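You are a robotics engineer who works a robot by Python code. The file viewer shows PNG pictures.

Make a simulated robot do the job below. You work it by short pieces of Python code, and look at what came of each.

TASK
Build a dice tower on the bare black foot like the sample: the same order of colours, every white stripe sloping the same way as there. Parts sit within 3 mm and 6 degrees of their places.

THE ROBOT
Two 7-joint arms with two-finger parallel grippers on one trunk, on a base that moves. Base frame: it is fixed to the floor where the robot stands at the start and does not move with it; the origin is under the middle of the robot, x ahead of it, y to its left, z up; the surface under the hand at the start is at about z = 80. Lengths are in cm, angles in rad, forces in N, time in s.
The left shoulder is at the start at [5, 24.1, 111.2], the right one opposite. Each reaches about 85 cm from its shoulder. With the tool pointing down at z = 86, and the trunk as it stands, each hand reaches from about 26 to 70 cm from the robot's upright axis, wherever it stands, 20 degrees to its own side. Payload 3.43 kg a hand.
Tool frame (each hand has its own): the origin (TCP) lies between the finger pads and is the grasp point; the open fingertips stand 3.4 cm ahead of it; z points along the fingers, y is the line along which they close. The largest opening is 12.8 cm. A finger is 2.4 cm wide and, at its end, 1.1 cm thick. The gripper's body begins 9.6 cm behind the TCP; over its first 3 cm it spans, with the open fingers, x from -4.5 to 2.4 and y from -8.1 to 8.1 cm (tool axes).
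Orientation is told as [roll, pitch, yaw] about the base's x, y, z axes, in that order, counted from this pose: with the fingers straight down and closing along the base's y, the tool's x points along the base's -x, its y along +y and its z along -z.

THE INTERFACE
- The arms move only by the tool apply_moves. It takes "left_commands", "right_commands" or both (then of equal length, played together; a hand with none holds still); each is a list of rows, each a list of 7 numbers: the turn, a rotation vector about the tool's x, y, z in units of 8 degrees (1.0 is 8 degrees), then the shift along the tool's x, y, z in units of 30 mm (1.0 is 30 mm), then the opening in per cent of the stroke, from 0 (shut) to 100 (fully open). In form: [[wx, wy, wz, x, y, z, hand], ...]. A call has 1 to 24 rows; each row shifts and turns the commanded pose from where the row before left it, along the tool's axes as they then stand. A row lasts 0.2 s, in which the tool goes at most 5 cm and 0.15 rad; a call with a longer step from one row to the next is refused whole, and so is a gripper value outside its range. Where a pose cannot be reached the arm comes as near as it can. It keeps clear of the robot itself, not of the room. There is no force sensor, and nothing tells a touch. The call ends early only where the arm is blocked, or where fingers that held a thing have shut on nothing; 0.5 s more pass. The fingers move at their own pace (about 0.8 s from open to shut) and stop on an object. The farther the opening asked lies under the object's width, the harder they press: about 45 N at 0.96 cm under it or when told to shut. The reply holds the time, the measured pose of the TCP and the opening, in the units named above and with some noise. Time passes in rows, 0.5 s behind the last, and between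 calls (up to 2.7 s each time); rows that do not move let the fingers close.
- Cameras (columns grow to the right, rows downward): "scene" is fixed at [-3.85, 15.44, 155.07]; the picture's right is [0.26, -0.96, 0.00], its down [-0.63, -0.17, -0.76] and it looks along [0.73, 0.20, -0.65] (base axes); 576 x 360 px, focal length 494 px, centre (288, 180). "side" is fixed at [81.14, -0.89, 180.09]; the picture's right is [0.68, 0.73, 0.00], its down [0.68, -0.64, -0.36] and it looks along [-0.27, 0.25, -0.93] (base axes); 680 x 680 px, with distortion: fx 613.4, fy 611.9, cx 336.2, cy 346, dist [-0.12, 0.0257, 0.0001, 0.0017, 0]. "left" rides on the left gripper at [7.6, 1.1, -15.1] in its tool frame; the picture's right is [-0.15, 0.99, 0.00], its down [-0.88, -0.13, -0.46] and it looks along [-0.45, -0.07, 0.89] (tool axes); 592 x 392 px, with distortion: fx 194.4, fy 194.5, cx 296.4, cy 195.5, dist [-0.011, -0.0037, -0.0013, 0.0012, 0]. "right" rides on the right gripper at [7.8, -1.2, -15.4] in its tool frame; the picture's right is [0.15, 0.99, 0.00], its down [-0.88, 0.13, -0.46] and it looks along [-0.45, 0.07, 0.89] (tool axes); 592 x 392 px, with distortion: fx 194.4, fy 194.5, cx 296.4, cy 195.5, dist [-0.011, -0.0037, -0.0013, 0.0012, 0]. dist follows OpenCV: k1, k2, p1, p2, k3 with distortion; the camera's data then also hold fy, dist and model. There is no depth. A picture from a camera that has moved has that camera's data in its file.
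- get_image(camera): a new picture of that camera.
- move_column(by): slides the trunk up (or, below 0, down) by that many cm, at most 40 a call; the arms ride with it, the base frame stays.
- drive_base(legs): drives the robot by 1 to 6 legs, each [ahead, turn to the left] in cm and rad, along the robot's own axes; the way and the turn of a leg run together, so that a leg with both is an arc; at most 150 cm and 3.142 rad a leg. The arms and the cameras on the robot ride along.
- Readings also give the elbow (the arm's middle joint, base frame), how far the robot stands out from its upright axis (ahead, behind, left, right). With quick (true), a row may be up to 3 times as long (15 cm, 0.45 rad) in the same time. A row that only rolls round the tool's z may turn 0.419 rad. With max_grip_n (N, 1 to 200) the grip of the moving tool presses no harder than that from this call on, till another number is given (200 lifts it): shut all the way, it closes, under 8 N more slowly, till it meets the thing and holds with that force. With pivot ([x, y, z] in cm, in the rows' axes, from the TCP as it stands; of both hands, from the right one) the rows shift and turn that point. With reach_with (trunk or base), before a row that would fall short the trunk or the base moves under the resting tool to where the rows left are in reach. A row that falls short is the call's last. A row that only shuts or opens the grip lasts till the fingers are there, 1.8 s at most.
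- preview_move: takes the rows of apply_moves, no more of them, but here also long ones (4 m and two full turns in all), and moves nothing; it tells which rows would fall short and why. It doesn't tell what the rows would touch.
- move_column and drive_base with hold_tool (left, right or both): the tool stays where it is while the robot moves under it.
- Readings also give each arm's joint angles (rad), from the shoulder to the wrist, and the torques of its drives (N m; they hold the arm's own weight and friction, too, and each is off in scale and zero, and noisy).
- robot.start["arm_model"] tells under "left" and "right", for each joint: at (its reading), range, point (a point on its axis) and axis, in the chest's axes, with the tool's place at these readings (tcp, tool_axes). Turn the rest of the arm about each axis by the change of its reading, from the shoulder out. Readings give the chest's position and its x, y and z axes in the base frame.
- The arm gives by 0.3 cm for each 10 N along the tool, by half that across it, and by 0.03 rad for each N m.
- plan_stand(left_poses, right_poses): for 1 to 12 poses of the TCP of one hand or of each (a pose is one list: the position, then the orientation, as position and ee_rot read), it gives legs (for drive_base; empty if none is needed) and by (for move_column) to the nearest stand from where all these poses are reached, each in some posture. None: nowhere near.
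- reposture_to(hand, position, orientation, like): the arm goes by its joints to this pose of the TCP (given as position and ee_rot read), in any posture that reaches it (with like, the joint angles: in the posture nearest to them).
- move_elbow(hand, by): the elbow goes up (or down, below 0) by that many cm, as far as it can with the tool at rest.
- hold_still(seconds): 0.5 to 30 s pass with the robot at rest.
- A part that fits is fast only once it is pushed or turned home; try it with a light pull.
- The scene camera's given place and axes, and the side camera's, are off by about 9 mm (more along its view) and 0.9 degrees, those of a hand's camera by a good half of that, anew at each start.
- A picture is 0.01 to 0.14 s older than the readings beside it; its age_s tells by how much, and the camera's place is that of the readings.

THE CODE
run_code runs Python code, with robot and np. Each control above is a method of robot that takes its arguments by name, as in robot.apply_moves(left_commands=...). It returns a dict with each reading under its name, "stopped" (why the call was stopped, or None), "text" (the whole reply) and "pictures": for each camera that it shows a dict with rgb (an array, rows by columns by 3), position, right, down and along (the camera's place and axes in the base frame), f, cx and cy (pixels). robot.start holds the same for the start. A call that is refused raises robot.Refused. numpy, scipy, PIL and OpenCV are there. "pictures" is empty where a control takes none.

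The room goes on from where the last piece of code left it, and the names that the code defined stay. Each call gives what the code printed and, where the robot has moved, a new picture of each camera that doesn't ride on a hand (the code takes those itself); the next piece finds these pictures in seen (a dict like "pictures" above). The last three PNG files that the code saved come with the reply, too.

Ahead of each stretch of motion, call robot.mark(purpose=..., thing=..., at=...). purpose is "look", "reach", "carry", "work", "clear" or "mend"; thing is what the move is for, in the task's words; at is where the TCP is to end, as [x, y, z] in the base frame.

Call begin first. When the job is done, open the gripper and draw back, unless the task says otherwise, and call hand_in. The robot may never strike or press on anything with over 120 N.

Request:
begin()

```text
The code runs in /workdir/runs/start0.
time: 0.0
left_position: [39.99, 44.37, 109.93]
left_ee_rot: [-0.001, 0.002, -0.001]
left_gripper_width: 12.82
left_joint angles: [-0.227, 2.169, 0.426, 1.555, 2.155, -1.707, 0.223]
left_joint torques: [7.62, 9.25, 5.75, -2.57, 0.12, 0.05, -0.04]
left_elbow: [10.84, 49.14, 128.52]
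right_position: [37.15, 3.69, 112.15]
right_ee_rot: [0.001, 0.0, -0.001]
right_gripper_width: 12.81
right_joint angles: [1.916, 0.024, -1.169, 1.41, -1.262, 2.011, -1.616]
right_joint torques: [12.09, 1.87, 5.87, -0.79, 0.09, -0.34, 0.11]
right_elbow: [33.81, -23.13, 122.28]
trunk travel left (down, up): [-28.3, 11.8]
robot x, y, heading: [0.09, -0.12, -0.0]
stands out: [44.5, 28.0, 56.0, 30.0]
chest position: [-0.01, 0.05, 111.08]
chest axes: [[1.0, 0.0, 0.0], [0.0, 1.0, 0.0], [0.0, 0.0, 1.0]]
at 0 s; pictures: scene, side
```

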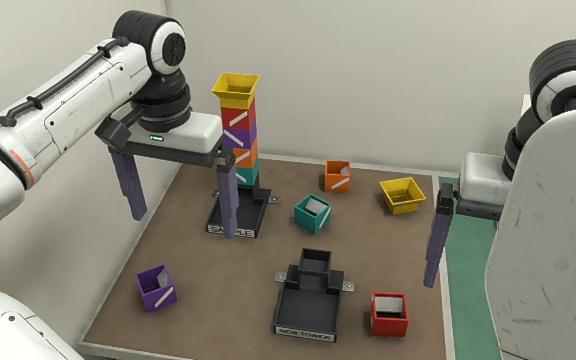

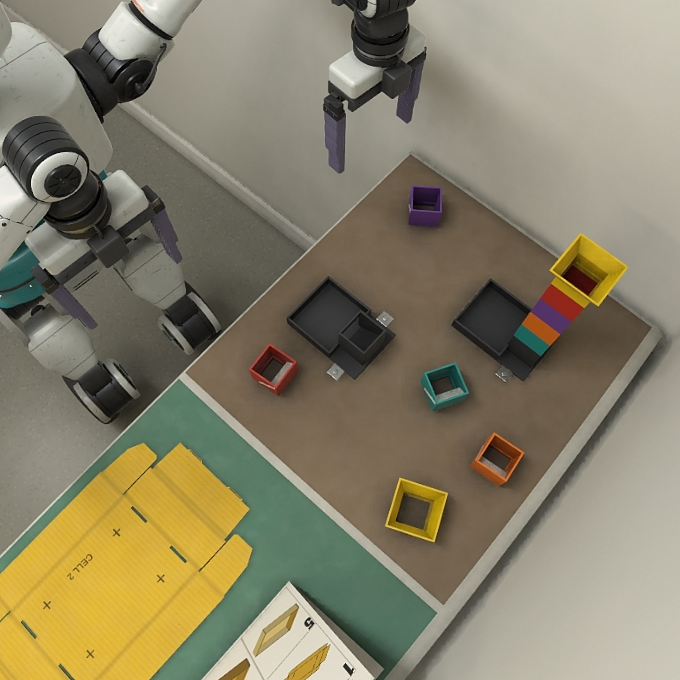

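```python
from PIL import Image
import cv2, json
print(robot.start.keys())
P={}
for c in ['scene','side','left','right']:
    r=robot.get_image(camera=c)
    P[c]=r['pictures'][c]
    print(c,{k:v for k,v in P[c].items() if k!='rgb'})
def save(p,name,box=None,s=2):
    im=Image.fromarray(np.asarray(p['rgb']).astype(np.uint8))
    if box: im=im.crop(box)
    im=im.resize((int(im.width*s),int(im.height*s)),Image.LANCZOS)
    im.save(name)
save(P['scene'],'scene0.png',(100,50,460,360),4)
save(P['left'],'left0.png',None,2.5)
save(P['right'],'right0.png',None,2.5)
print(robot.start['arm_model'])
```

```text
dict_keys(['stopped', 'text', 'time', 'left_position', 'left_ee_rot', 'left_gripper_width', 'left_joint angles', 'left_joint torques', 'left_elbow', 'right_position', 'right_ee_rot', 'right_gripper_width', 'right_joint angles', 'right_joint torques', 'right_elbow', 'trunk travel left (down, up)', 'robot x, y, heading', 'stands out', 'chest position', 'chest axes', 'pictures', 'arm_model'])
scene {'position': array([ -3.85,  15.44, 155.07]), 'right': array([ 0.2646, -0.9644,  0.    ]), 'down': array([-0.6254, -0.1716, -0.7612]), 'along': array([ 0.7341,  0.2014, -0.6485]), 'f': 494.5, 'cx': 288.0, 'cy': 180.0, 'age_s': 0.085}
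side {'position': array([ 81.14,  -0.89, 180.09]), 'right': array([0.6843, 0.7292, 0.    ]), 'down': array([ 0.6793, -0.6375, -0.3636]), 'along': array([-0.2651,  0.2488, -0.9316]), 'f': 613.4, 'cx': 336.2, 'cy': 346.0, 'fy': 611.9, 'dist': array([-1.20e-01,  2.57e-02,  1.00e-04,  1.70e-03,  0.00e+00]), 'model': 'radial', 'age_s': 0.106}
left {'position': array([ 32.51,  45.32, 125.16]), 'right': array([ 0.1453,  0.9894, -0.0028]), 'down': array([ 0.8804, -0.128 ,  0.4567]), 'along': array([ 0.4515, -0.0689, -0.8896]), 'f': 194.4, 'cx': 296.4, 'cy': 195.5, 'fy': 194.5, 'dist': array([-0.011 , -0.0037, -0.0013,  0.0012,  0.    ]), 'model': 'radial', 'age_s': 0.085}
right {'position': array([ 29.24,   2.51, 127.53]), 'right': array([-0.1472,  0.9891,  0.0015]), 'down': array([0.8804, 0.1303, 0.4559]), 'along': array([ 0.4507,  0.0684, -0.89  ]), 'f': 194.4, 'cx': 296.4, 'cy': 195.5, 'fy': 194.5, 'dist': array([-0.011 , -0.0037, -0.0013,  0.0012,  0.    ]), 'model': 'radial', 'age_s': 0.113}
{'left': {'at': [-0.22654, 2.1691, 0.42586, 1.55561, 2.15583, -1.70763, 0.2241], 'range': [[-1.15192, 2.96706], [-0.40143, 2.56563], [-2.56563, 2.56563], [0.03491, 2.51327], [-2.86234, 2.86234], [-2.00713, 2.00713], [-3.00197, 3.00197]], 'point': [[5.0, 17.67, 0.0], [5.0, 24.11, 0.0], [6.18, 31.8, 5.1], [10.85, 49.27, 17.27], [20.34, 48.81, 19.67], [40.05, 44.33, 22.46], [40.05, 44.32, 16.96]], 'axis': [[0.0, -1.0, 0.0], [0.9745, 0.0, -0.2245], [-0.1265, -0.8263, -0.5488], [0.2335, 0.5129, -0.8261], [-0.9659, 0.22, -0.1364], [-0.2221, -0.975, 0.0003], [0.0001, 0.0003, 1.0]], 'slides': [False, False, False, False, False, False, False], 'tcp': [40.05, 44.32, -1.14], 'tool_axes': [[-1.0, -0.0001, 0.0001], [-0.0001, 1.0, -0.0003], [-0.0001, -0.0003, -1.0]]}, 'right': {'at': [1.91707, 0.02531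, -1.16885, 1.4097, -1.26257, 2.00992, -1.6167], 'range': [[-1.15192, 2.96706], [-0.40143, 2.56563], [-2.56563, 2.56563], [0.03491, 2.51327], [-2.86234, 2.86234], [-2.00713, 2.00713], [-3.00197, 3.00197]], 'point': [[5.0, -17.68, 0.0], [5.0, -24.12, 0.0], [13.75, -24.35, 3.15], [33.93, -23.06, 11.27], [36.22, -14.72, 15.9], [37.06, 3.72, 24.58], [37.06, 3.72, 19.08]], 'axis': [[0.0, -1.0, 0.0], [0.3393, 0.0, -0.9407], [0.9404, -0.0252, 0.3392], [-0.3216, -0.3911, 0.8623], [0.0414, 0.904, 0.4255], [-0.999, 0.0457, 0.0001], [-0.0001, 0.0003, -1.0]], 'slides': [False, False, False, False, False, False, False], 'tcp': [37.06, 3.72, 0.98], 'tool_axes': [[-1.0, -0.0001, 0.0001], [-0.0001, 1.0, 0.0003], [-0.0001, 0.0003, -1.0]]}}
at 0 s; pictures: scene0.png, left0.png, right0.png
```

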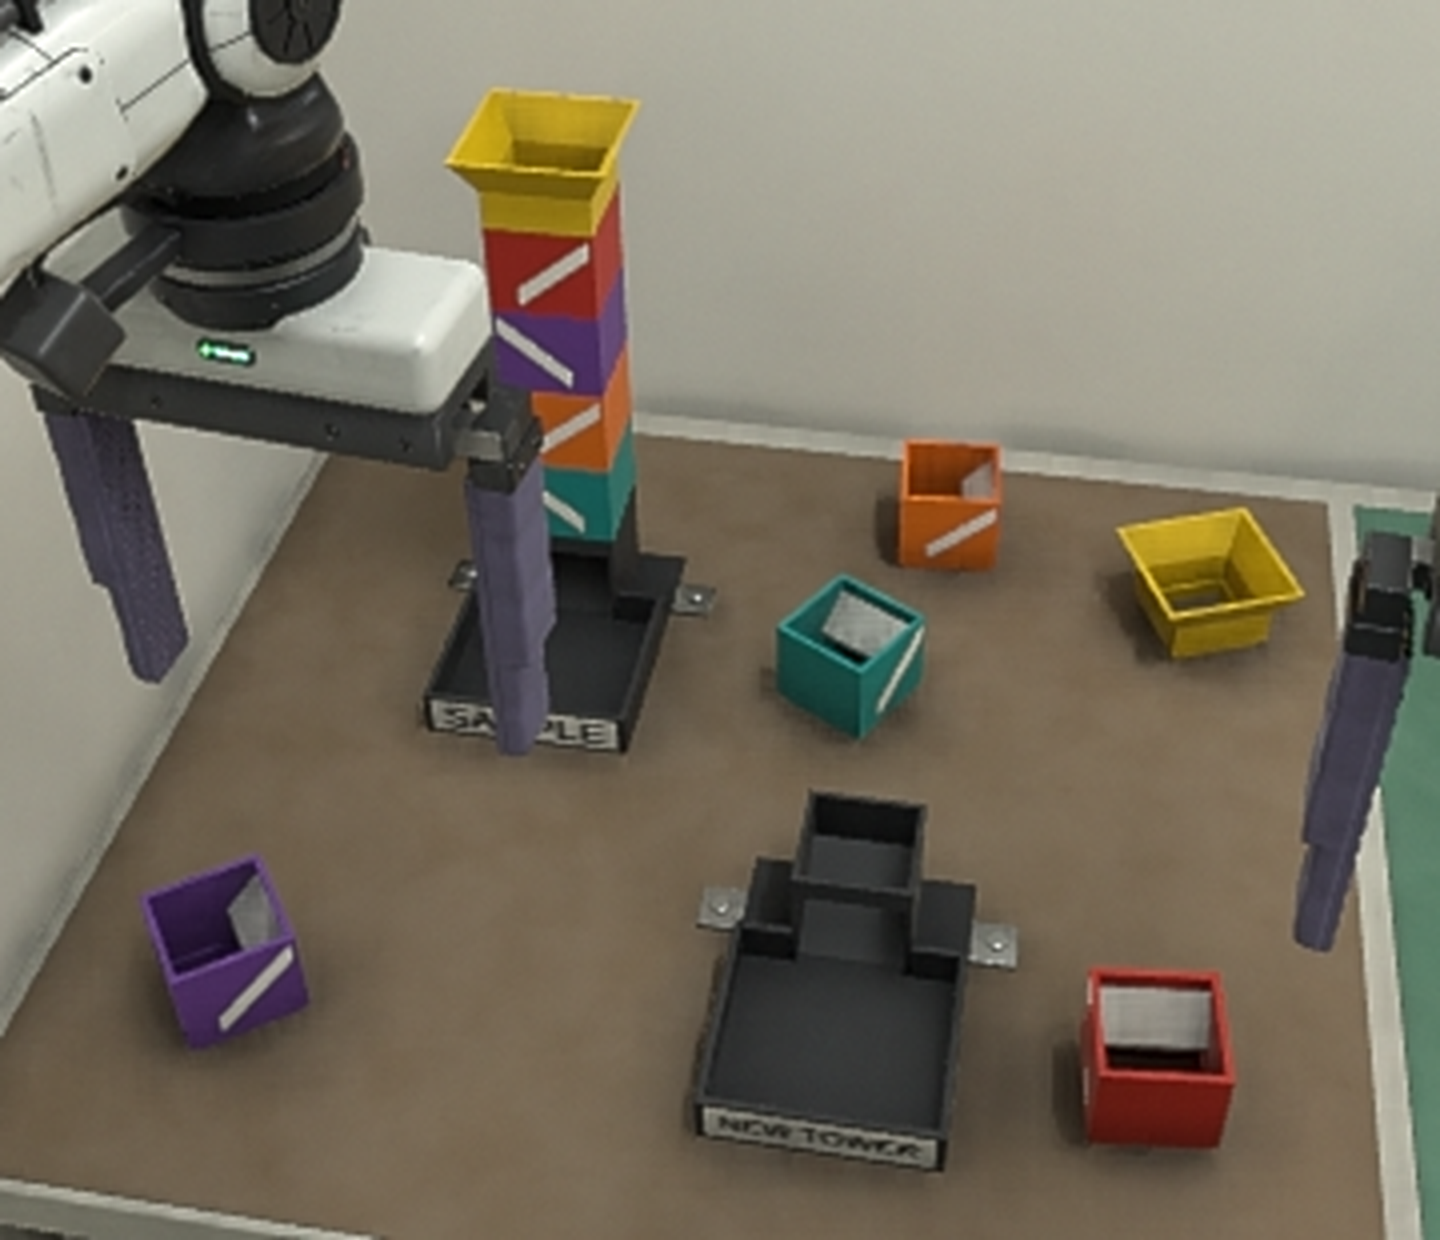

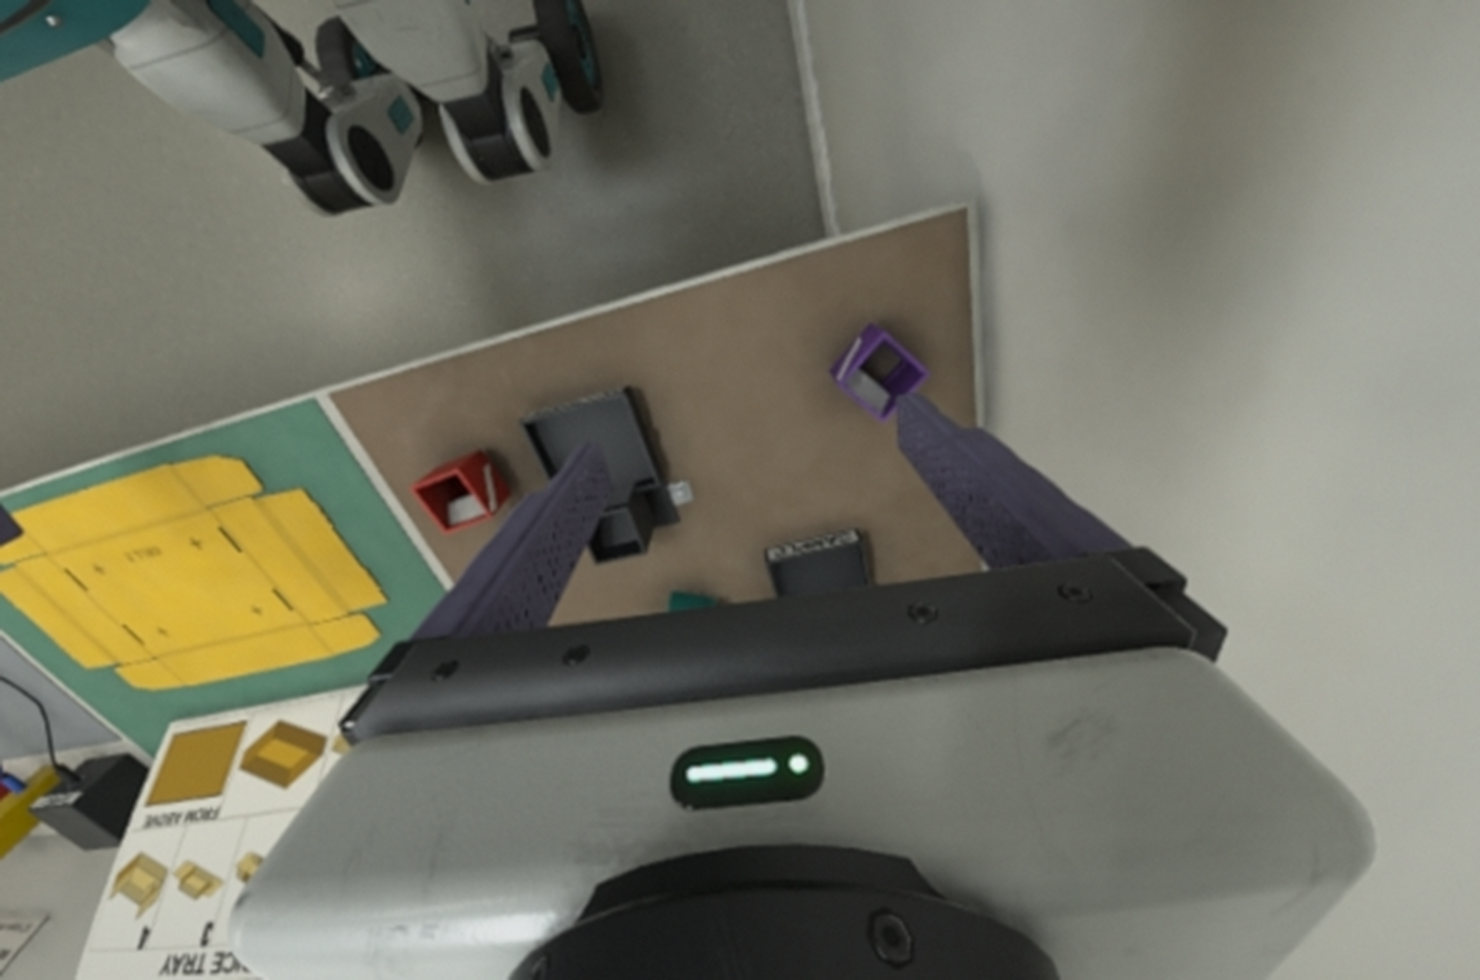

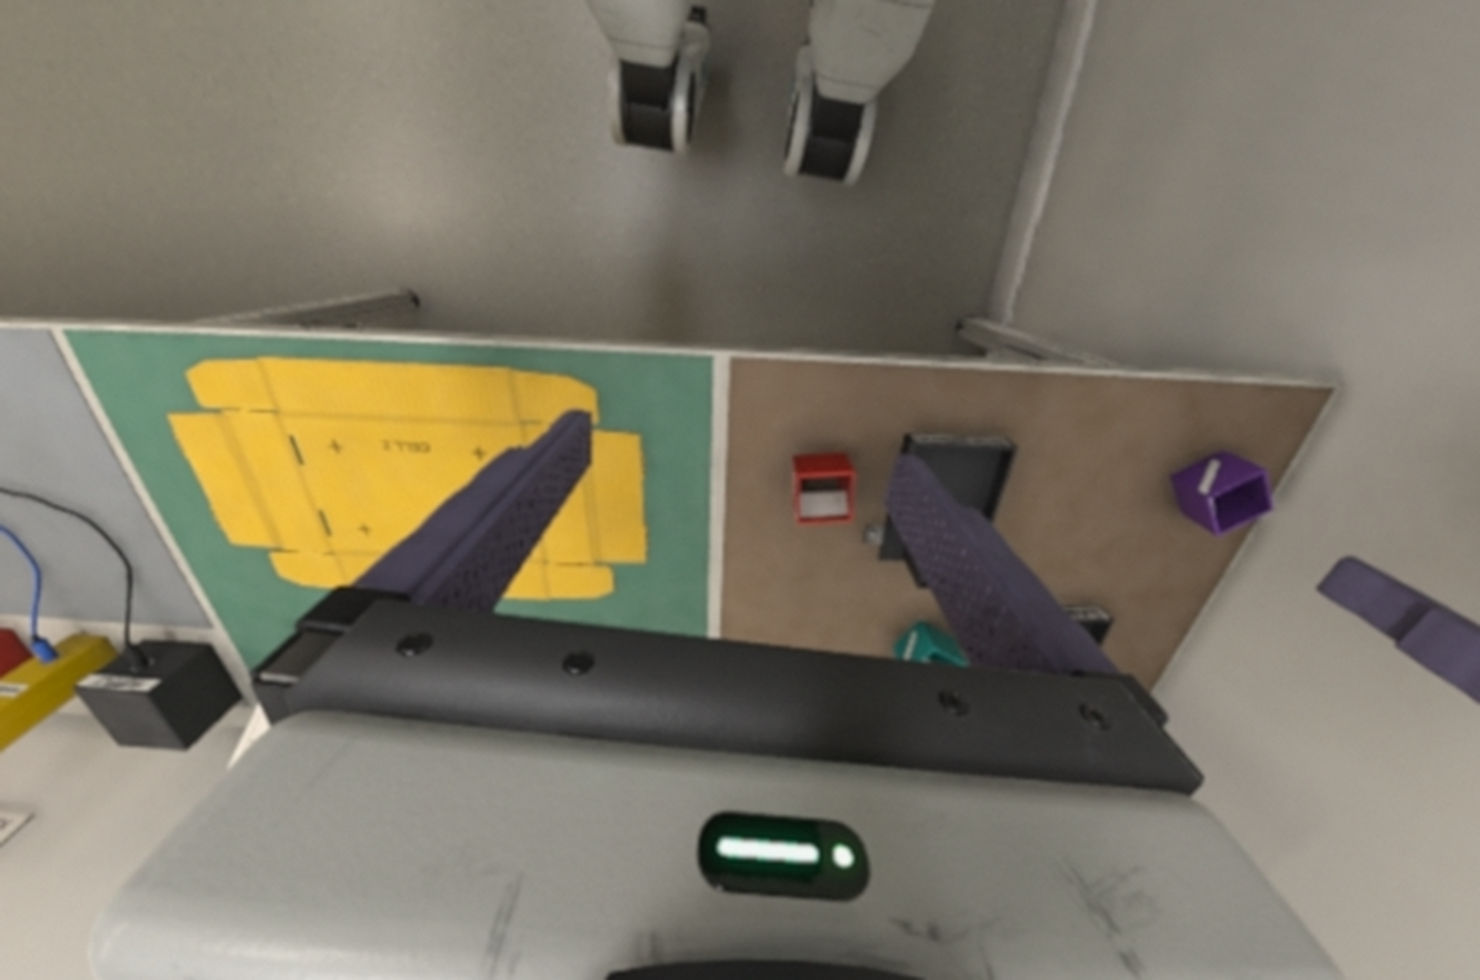

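```python
def grab(c,n=6):
    ims=[]
    for i in range(n):
        p=robot.get_image(camera=c)['pictures'][c]
        ims.append(np.asarray(p['rgb']).astype(float))
    p=dict(p); p['rgb']=np.mean(ims,0)
    return p
P0={c:grab(c,8) for c in ['scene','side','left','right']}
print(robot.get_image(camera='scene')['text'])
def save(p,name,box=None,s=2,gamma=1.0):
    a=np.clip(np.asarray(p['rgb'],float),0,255)
    a=255*(a/255)**gamma
    im=Image.fromarray(a.round().astype(np.uint8))
    if box: im=im.crop(box)
    im=im.resize((int(im.width*s),int(im.height*s)),Image.BICUBIC)
    im.save(name)
save(P0['side'],'a.png',(235,260,415,410),8,0.65)
save(P0['side'],'b.png',(370,350,540,550),7,0.8)
save(P0['side'],'c.png',(395,170,635,390),6,0.7)
```

```text
taken
at 0 s; pictures: a.png, b.png, c.png
```

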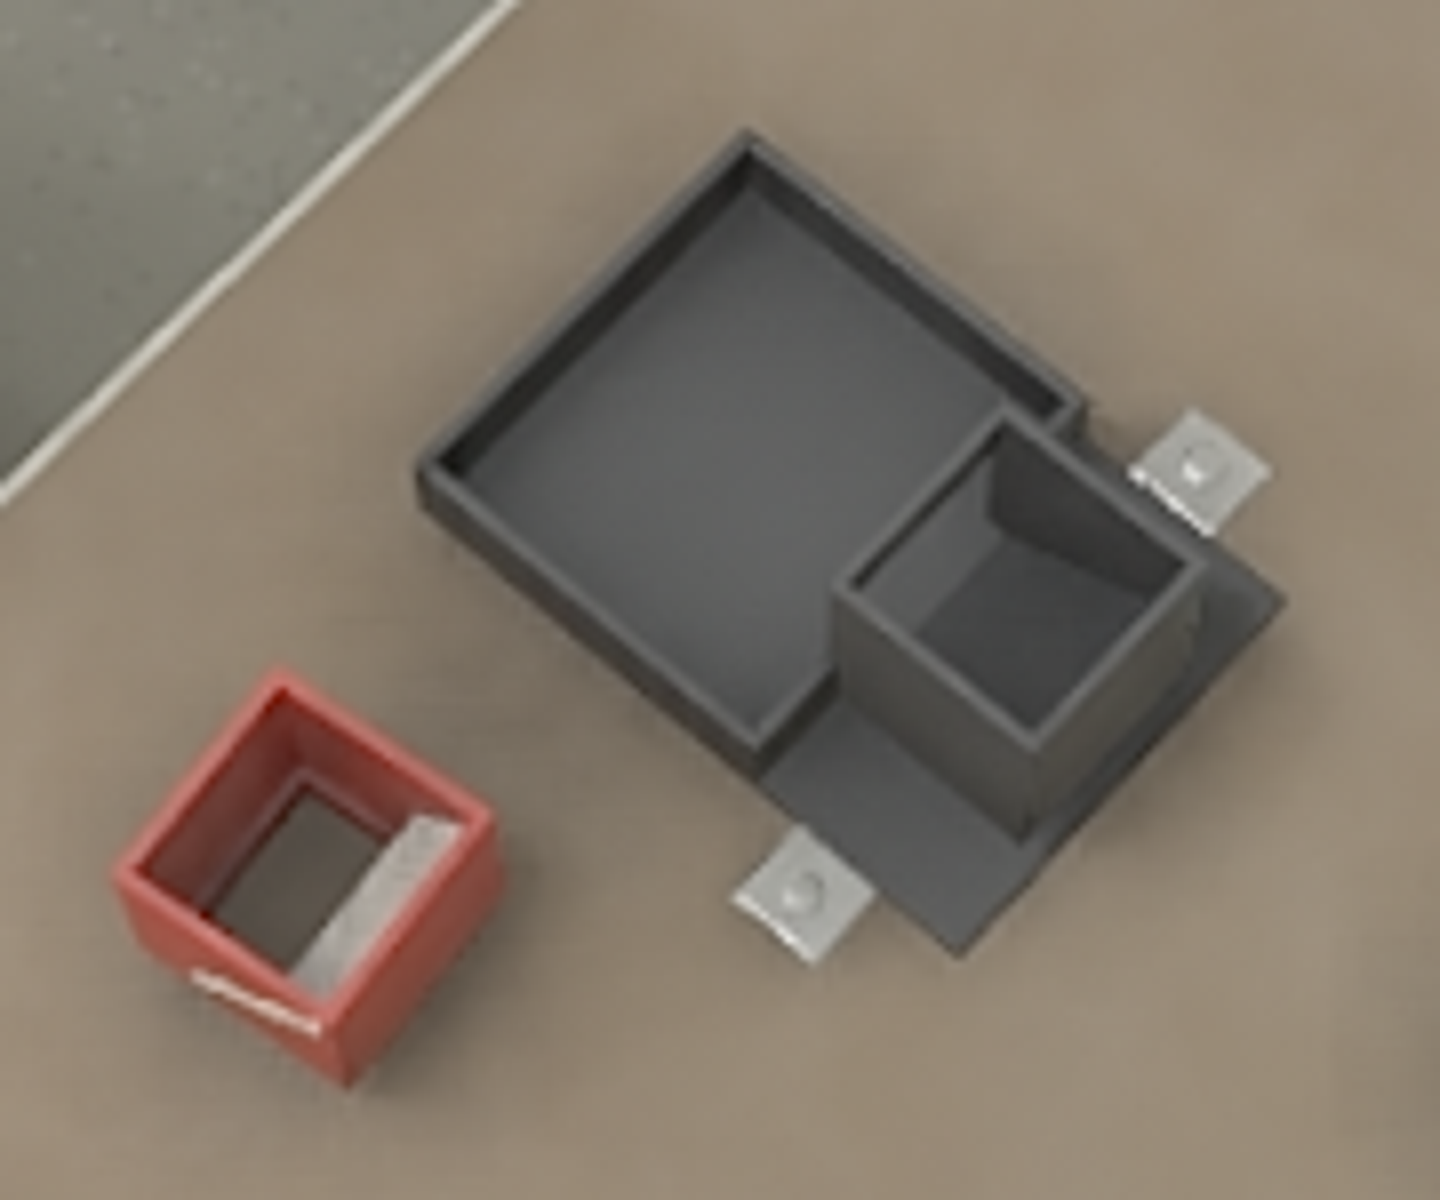

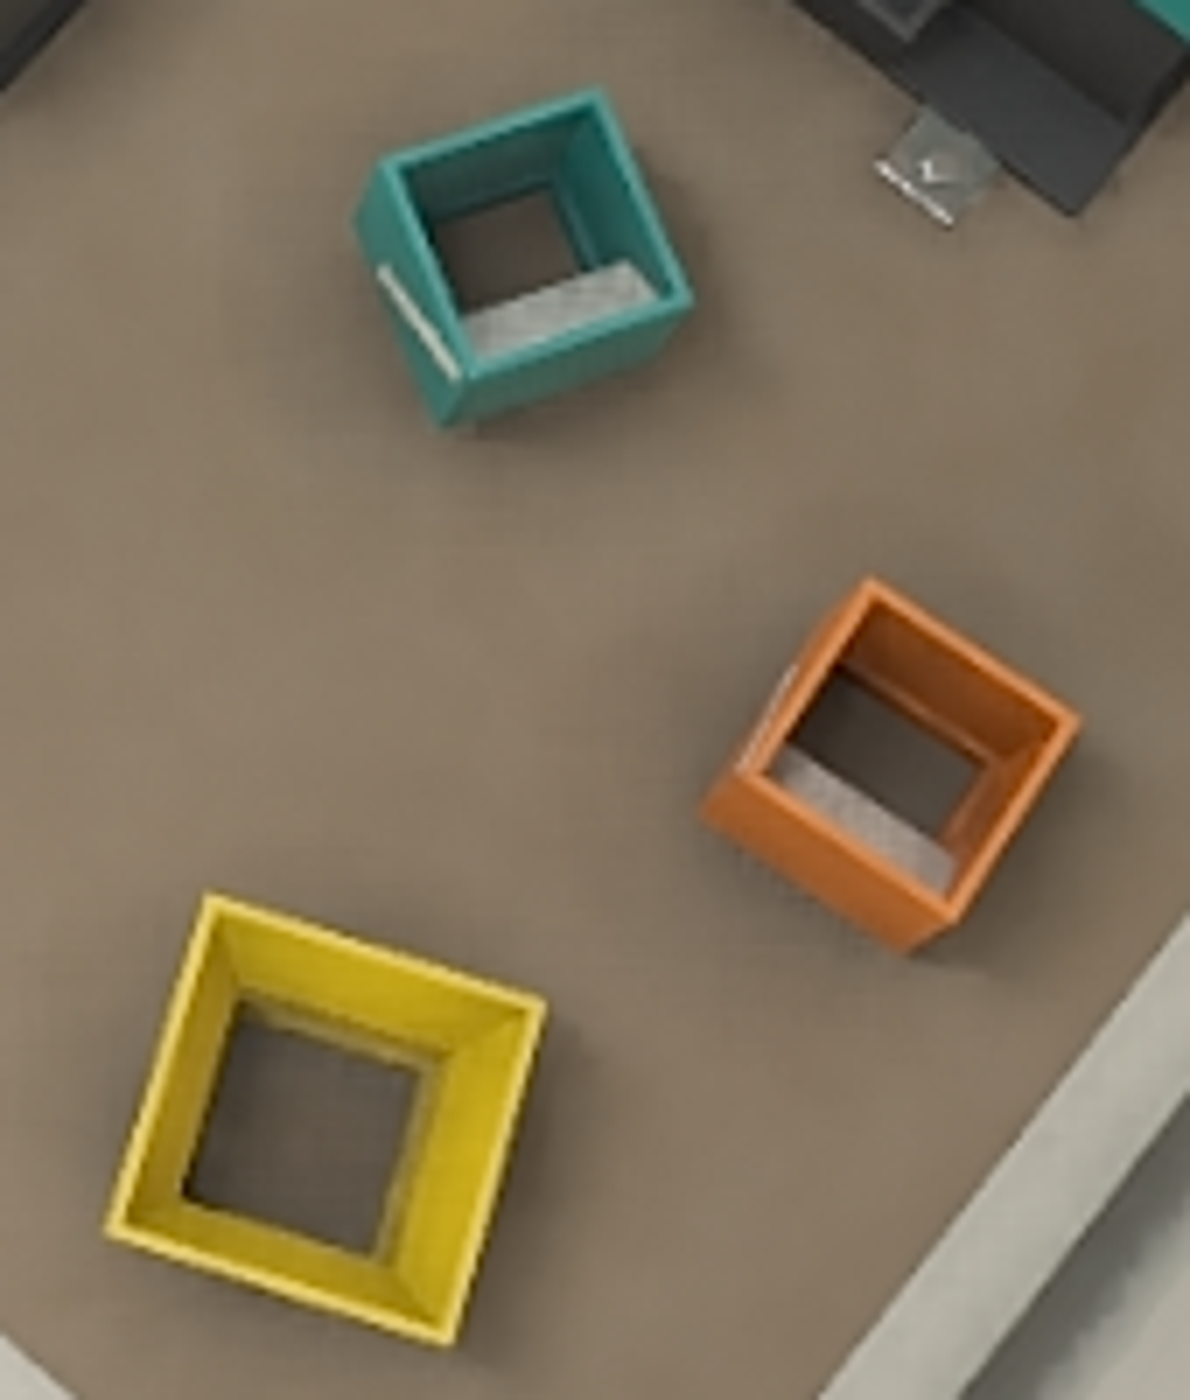

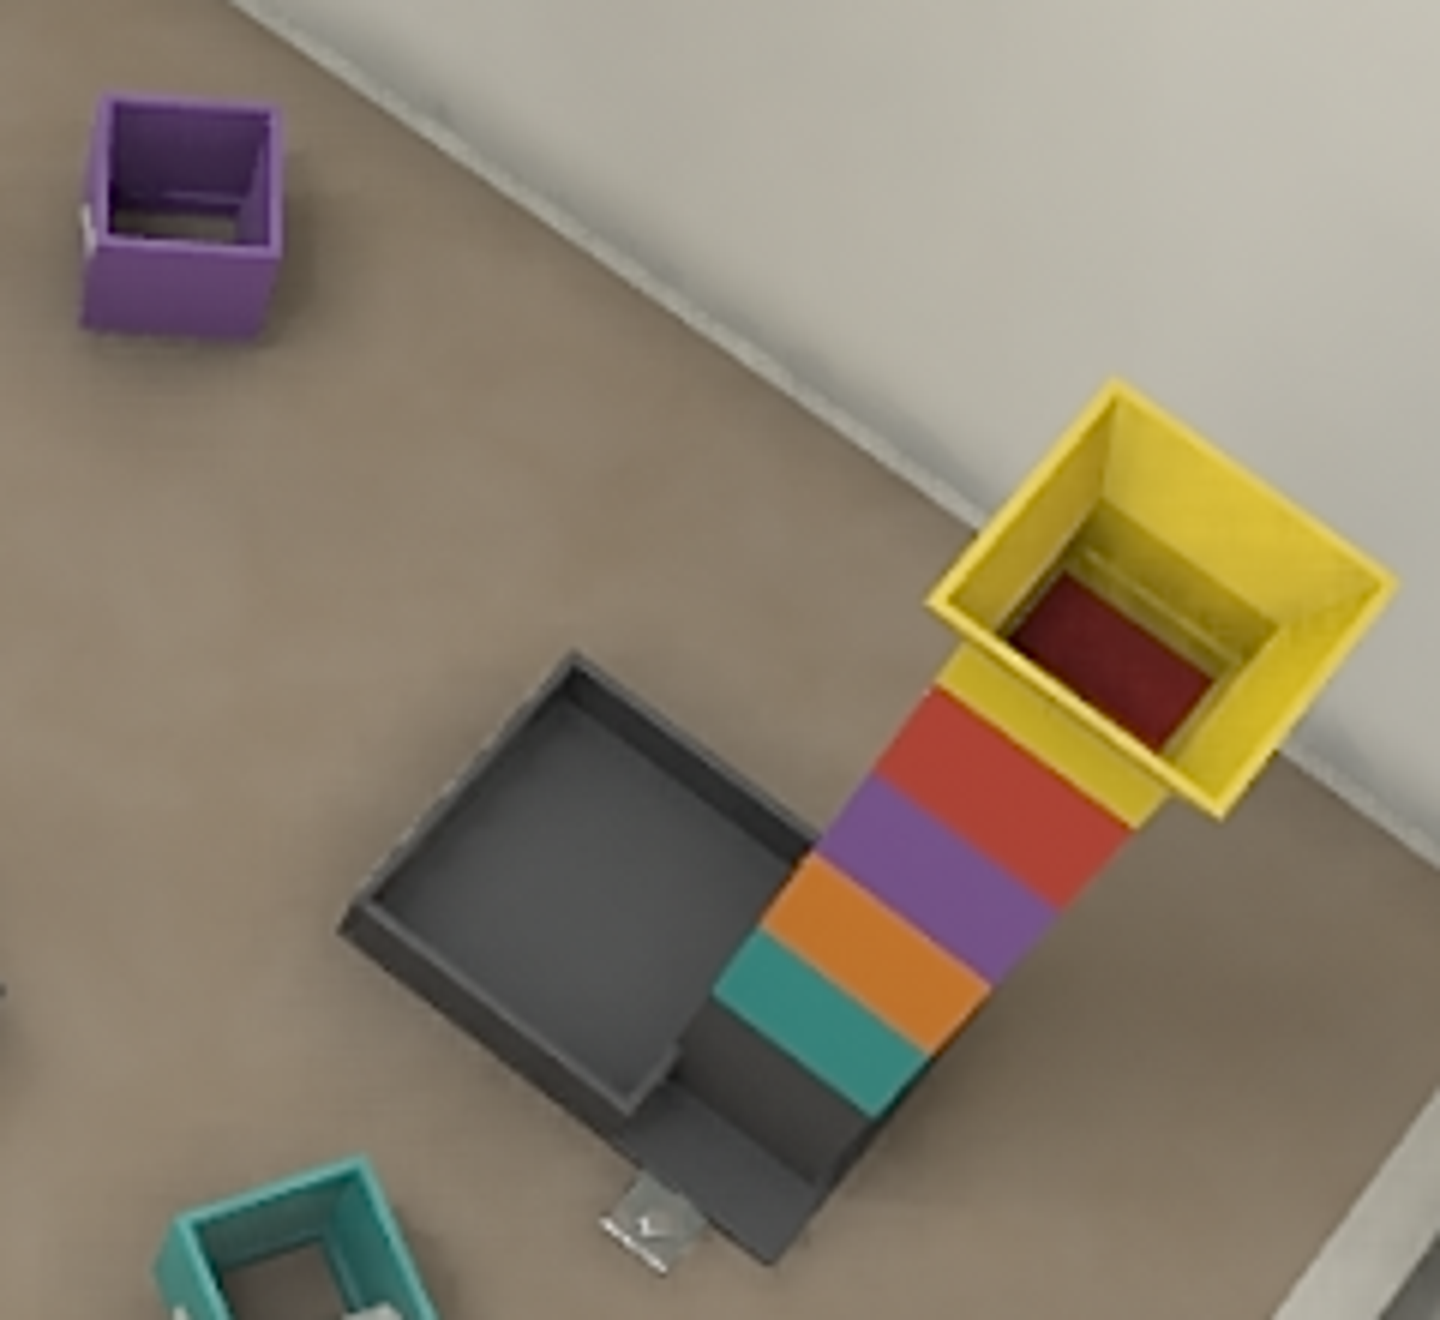

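```python
save(P0['scene'],'a.png',(265,240,425,350),9,0.65)
save(P0['scene'],'b.png',(285,150,435,240),10,0.8)
save(P0['scene'],'c.png',(125,65,290,320),6,0.7)
```

```text
at 0 s; pictures: a.png, b.png, c.png
```

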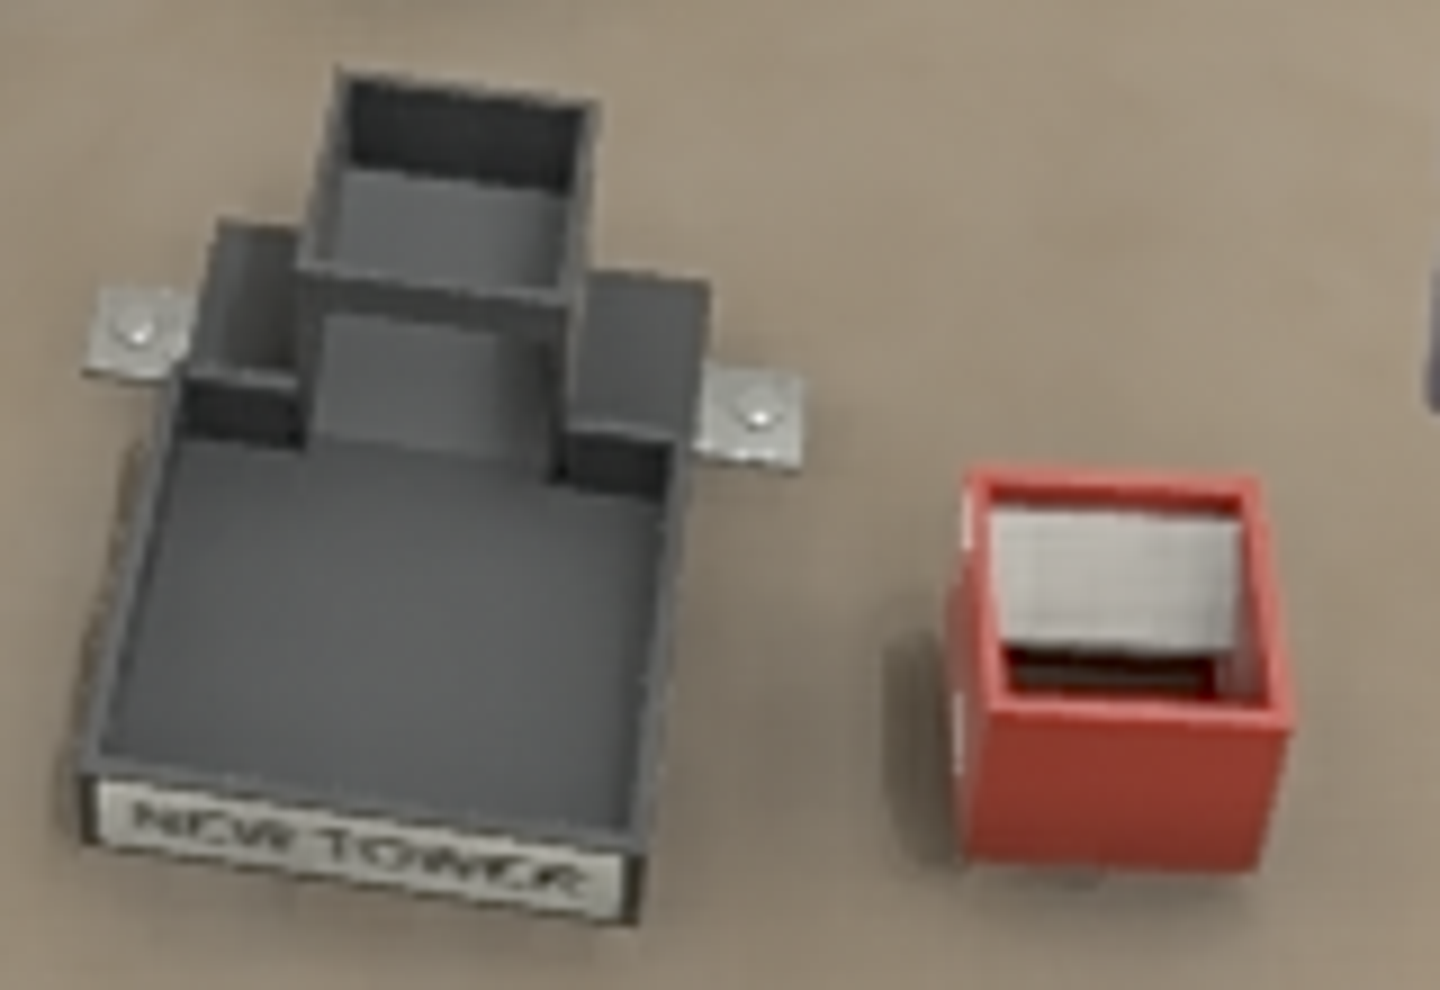

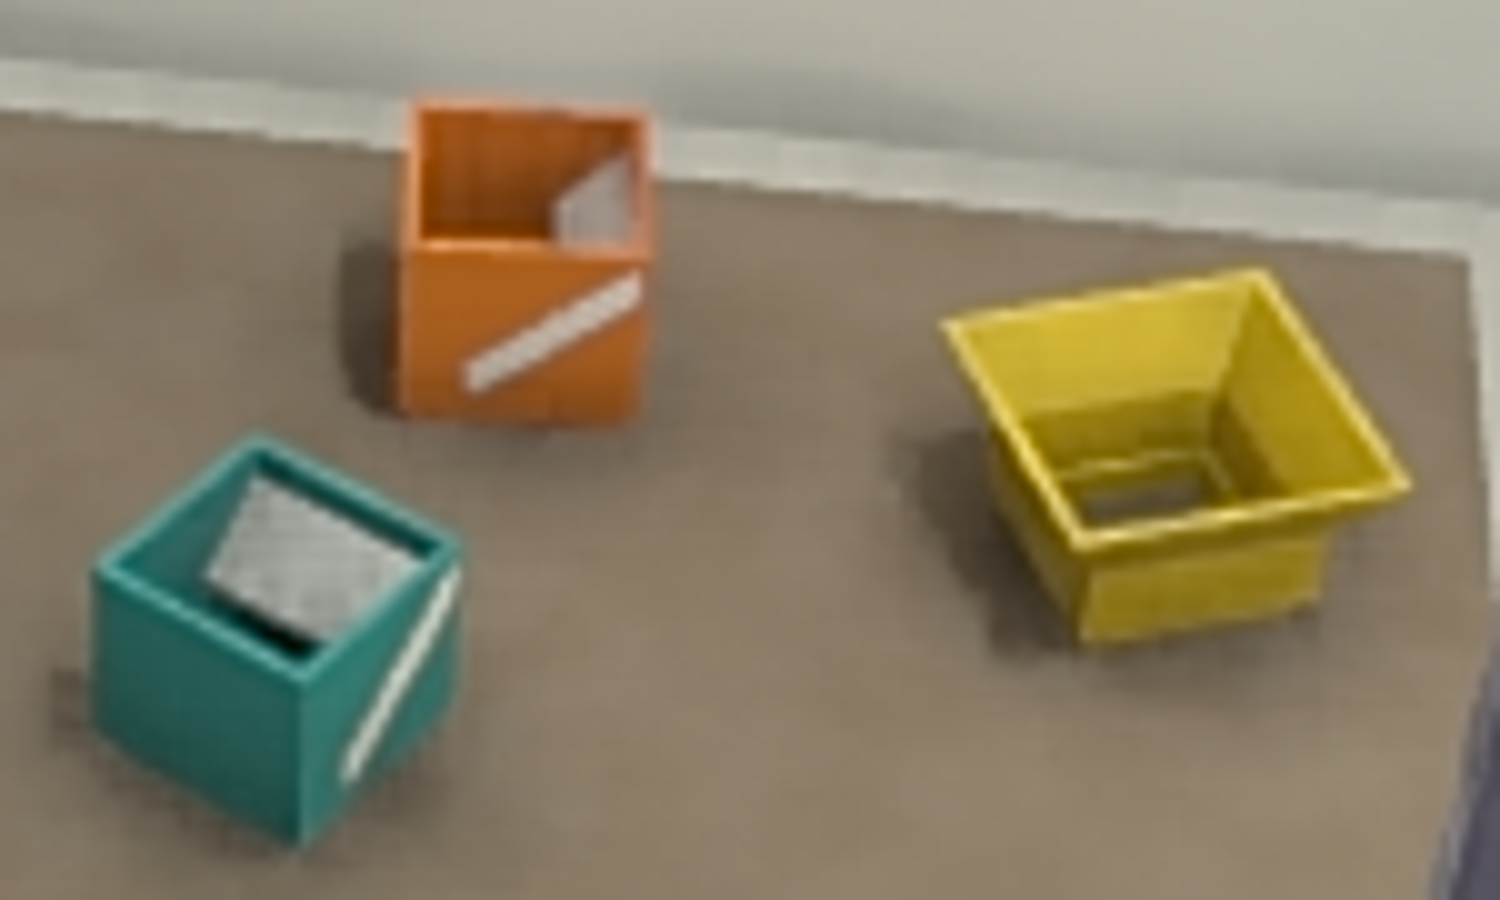

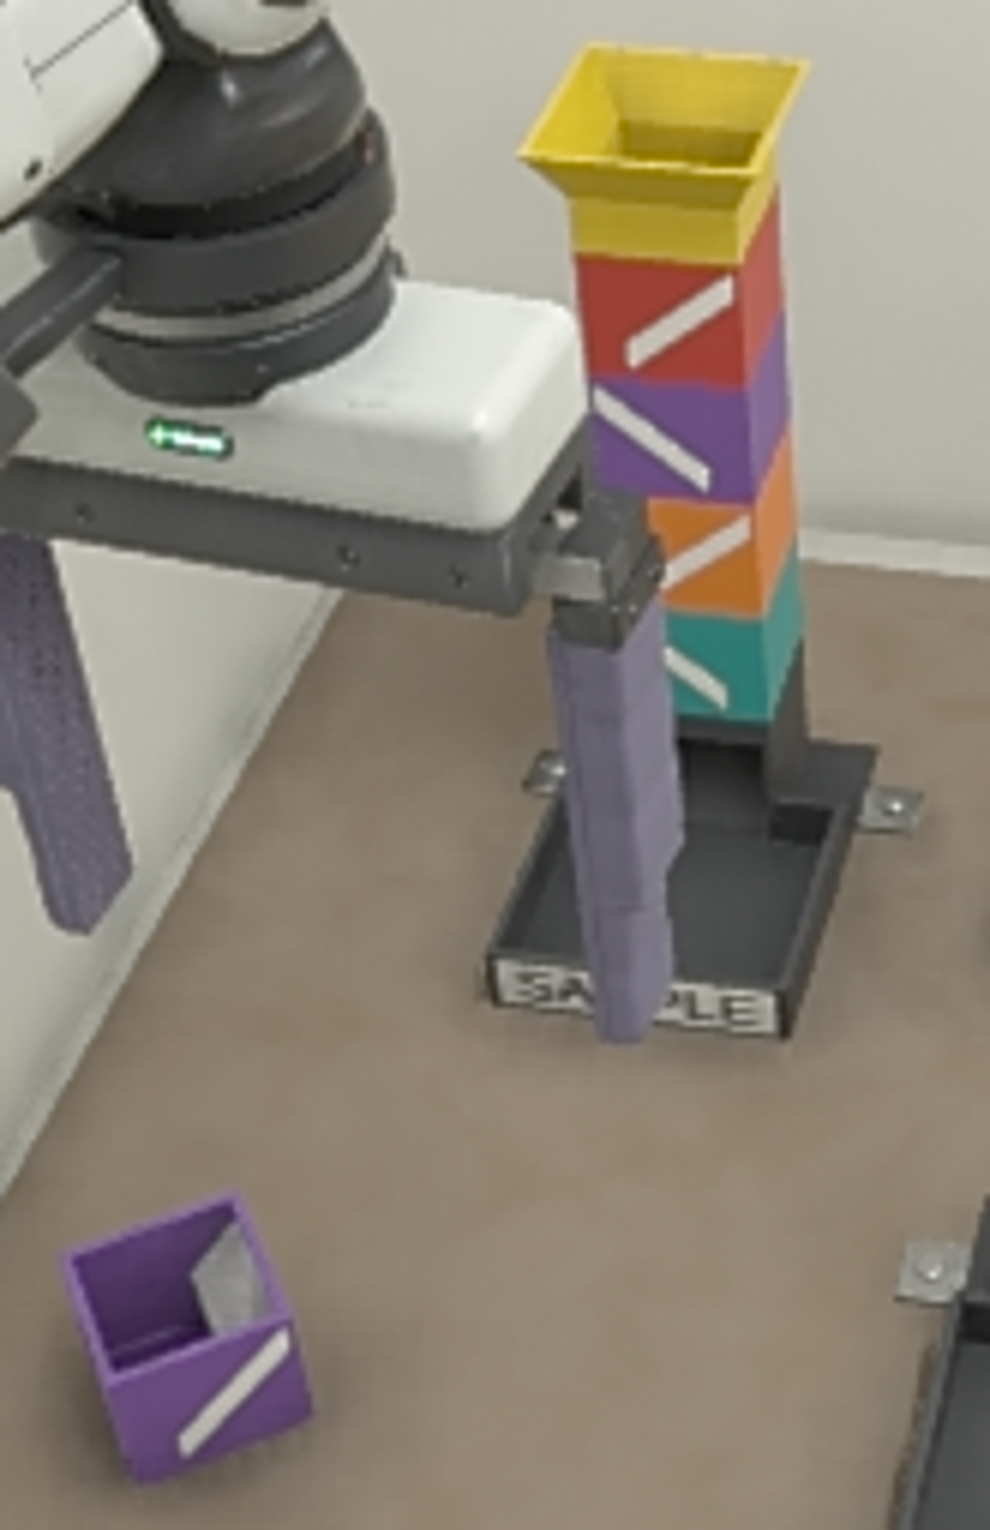

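```python
from scipy.spatial.transform import Rotation as Rot
from scipy.optimize import least_squares
def camR(p):
    M=np.array([p['right'],p['down'],p['along']],float).T
    u,s,vt=np.linalg.svd(M); return u@vt
def proj_(p,R,C,X):
    X=np.atleast_2d(X); c=(X-C)@R
    x=c[:,0]/c[:,2]; y=c[:,1]/c[:,2]
    d=p.get('dist',None)
    if d is not None:
        k1,k2,p1,p2,k3=d; r2=x*x+y*y; rad=1+k1*r2+k2*r2**2+k3*r2**3
        x,y=x*rad+2*p1*x*y+p2*(r2+2*x*x), y*rad+p1*(r2+2*y*y)+2*p2*x*y
    return np.stack([p['f']*x+p['cx'],p.get('fy',p['f'])*y+p['cy']],1)
def proj(p,X): return proj_(p,camR(p),np.array(p['position'],float),X)
def ray(p,uv):
    K=np.array([[p['f'],0,p['cx']],[0,p.get('fy',p['f']),p['cy']],[0,0,1]])
    d=np.array(p.get('dist',np.zeros(5)),float)
    n=cv2.undistortPoints(np.array(uv,float).reshape(1,1,2),K,d).ravel()
    v=camR(p)@np.array([n[0],n[1],1]); return np.array(p['position'],float),v/np.linalg.norm(v)
def onz(p,uv,z):
    C,v=ray(p,uv); return C+v*(z-C[2])/v[2]
def tri(obs):
    A=np.zeros((3,3));b=np.zeros(3)
    rs=[ray(p,uv) for p,uv in obs]
    for C,v in rs:
        M=np.eye(3)-np.outer(v,v);A+=M;b+=M@C
    X=np.linalg.solve(A,b)
    return X,[np.linalg.norm(np.cross(X-C,v)) for C,v in rs]
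def Z(box,s,pts): return [(box[0]+x/s,box[1]+y/s) for x,y in pts]
sa=lambda pts:Z((235,260),8,pts); sb=lambda pts:Z((370,350),7,pts); sc=lambda pts:Z((395,170),6,pts)
ca=lambda pts:Z((265,240),9,pts); cb=lambda pts:Z((285,150),10,pts); cc=lambda pts:Z((125,65),6,pts)
corn={
'foot':(ca([(337,66),(600,101),(577,304),(295,268)]), sa([(1211,563),(1036,754),(831,586),(1007,402)])),
'tray':(ca([(76,768),(645,847)]), sa([(746,126),(415,465)])),
'screws':(ca([(138,328),(759,410)]), sa([(1199,466),(803,892)])),
'red':(ca([(968,466),(1258,477),(1294,730),(985,715)]), sa([(499,817),(333,1026),(112,877),(280,665)])),
'teal':(cb([(256,432),(465,541),(304,685),(90,568)]), sb([(696,303),(470,378),(381,158),(602,86)])),
'orange':(cb([(408,98),(652,108),(657,256),(402,248)]), sb([(1084,717),(956,921),(741,777),(870,574)])),
'yellow':(cb([(939,321),(1263,266),(1414,489),(1079,552)]), sb([(548,1000),(453,1349),(104,1232),(207,892)])),
'purple':(cc([(60,1252),(238,1190),(294,1313),(109,1381)]), sc([(102,92),(284,102),(279,255),(94,244)])),
'sy':(cc([(588,42),(810,60),(757,175),(517,155)]), sc([(1399,580),(1222,821),(923,602),(1115,376)])),
'stray':(cc([(486,952),(790,992)]), sc([(574,650),(355,903)])),
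}
for k,(a,b) in corn.items():
    Xs=[]
    for u,v in zip(a,b):
        X,e=tri([(P0['scene'],u),(P0['side'],v)]);Xs.append(X)
        print(k,X.round(2),np.round(e,2))
    Xs=np.array(Xs); d=np.roll(Xs,-1,0)-Xs
    print('  c',Xs.mean(0).round(2),'len',np.linalg.norm(d,axis=1).round(2),'ang',np.degrees(np.arctan2(d[:,1],d[:,0])).round(1))
```

```text
foot [57.75 30.91 85.2 ] [1.54 1.54]
foot [58.26 25.35 85.13] [1.48 1.48]
foot [52.69 24.74 85.38] [1.52 1.52]
foot [52.2  30.37 85.3 ] [1.51 1.51]
  c [55.23 27.84 85.25] len [5.58 5.6  5.65 5.58] ang [ -84.8 -173.7   95.     5.6]
tray [42.2  32.05 81.79] [1.53 1.53]
tray [43.28 21.21 81.84] [1.42 1.42]
  c [42.74 26.63 81.81] len [10.89 10.89] ang [-84.3  95.7]
screws [54.48 34.4  79.36] [1.57 1.57]
screws [55.69 21.12 79.44] [1.5 1.5]
  c [55.08 27.76 79.4 ] len [13.34 13.34] ang [-84.8  95.2]
red [51.43 16.6  84.48] [1.39 1.39]
red [52.49 11.13 84.61] [1.34 1.34]
red [46.94  9.95 84.62] [1.31 1.31]
red [45.8  15.5  84.63] [1.37 1.37]
  c [49.17 13.29 84.59] len [5.57 5.68 5.67 5.74] ang [ -79.  -168.   101.6   11. ]
teal [74.67 33.35 83.8 ] [1.62 1.62]
teal [72.27 28.21 83.92] [1.55 1.55]
teal [67.12 30.53 84.  ] [1.58 1.58]
teal [69.5  35.69 83.89] [1.6 1.6]
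  c [70.89 31.95 83.9 ] len [5.68 5.65 5.68 5.68] ang [-115.1  155.7   65.2  -24.3]
orange [87.51 32.69 83.45] [1.62 1.62]
orange [88.53 27.07 83.49] [1.61 1.61]
orange [82.94 25.96 83.66] [1.57 1.57]
orange [81.85 31.61 83.58] [1.58 1.58]
  c [85.21 29.33 83.54] len [5.72 5.7  5.75 5.77] ang [ -79.7 -168.8  100.9   10.9]
yellow [83.37 19.47 82.71] [1.47 1.47]
yellow [87.19 12.52 82.68] [1.39 1.39]
yellow [80.11  8.76 82.9 ] [1.36 1.36]
yellow [76.36 15.61 82.85] [1.47 1.47]
  c [81.76 14.09 82.79] len [7.93 8.02 7.81 8.  ] ang [ -61.2 -152.   118.7   28.8]
purple [41.42 55.16 87.89] [0.1 0.1]
purple [46.   54.69 88.44] [3.4 3.4]
purple [47.05 54.67 81.43] [3.56 3.56]
purple [42.19 55.36 80.6 ] [0.1 0.1]
  c [44.16 54.97 84.59] len [4.63 7.09 4.97 7.33] ang [  -5.9   -0.7  172.  -165.5]
sy [ 79.43  53.21 108.09] [1.72 1.72]
sy [ 80.25  45.61 107.92] [1.59 1.59]
sy [ 72.28  44.75 108.18] [1.56 1.56]
sy [ 71.67  52.57 108.18] [1.66 1.66]
  c [ 75.91  49.04 108.09] len [7.65 8.01 7.84 7.79] ang [ -83.9 -173.9   94.5    4.8]
stray [62.61 53.15 81.14] [1.77 1.77]
stray [63.63 42.24 80.99] [1.72 1.72]
  c [63.12 47.7  81.07] len [10.96 10.96] ang [-84.7  95.3]
at 0 s; pictures: none, as the robot has not moved
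```

```python
save(P0['left'],'a.png',(155,120,385,245),6.5,0.65)
save(P0['right'],'b.png',(305,160,525,270),7,0.65)
```

```text
at 0 s; pictures: a.png, b.png
```

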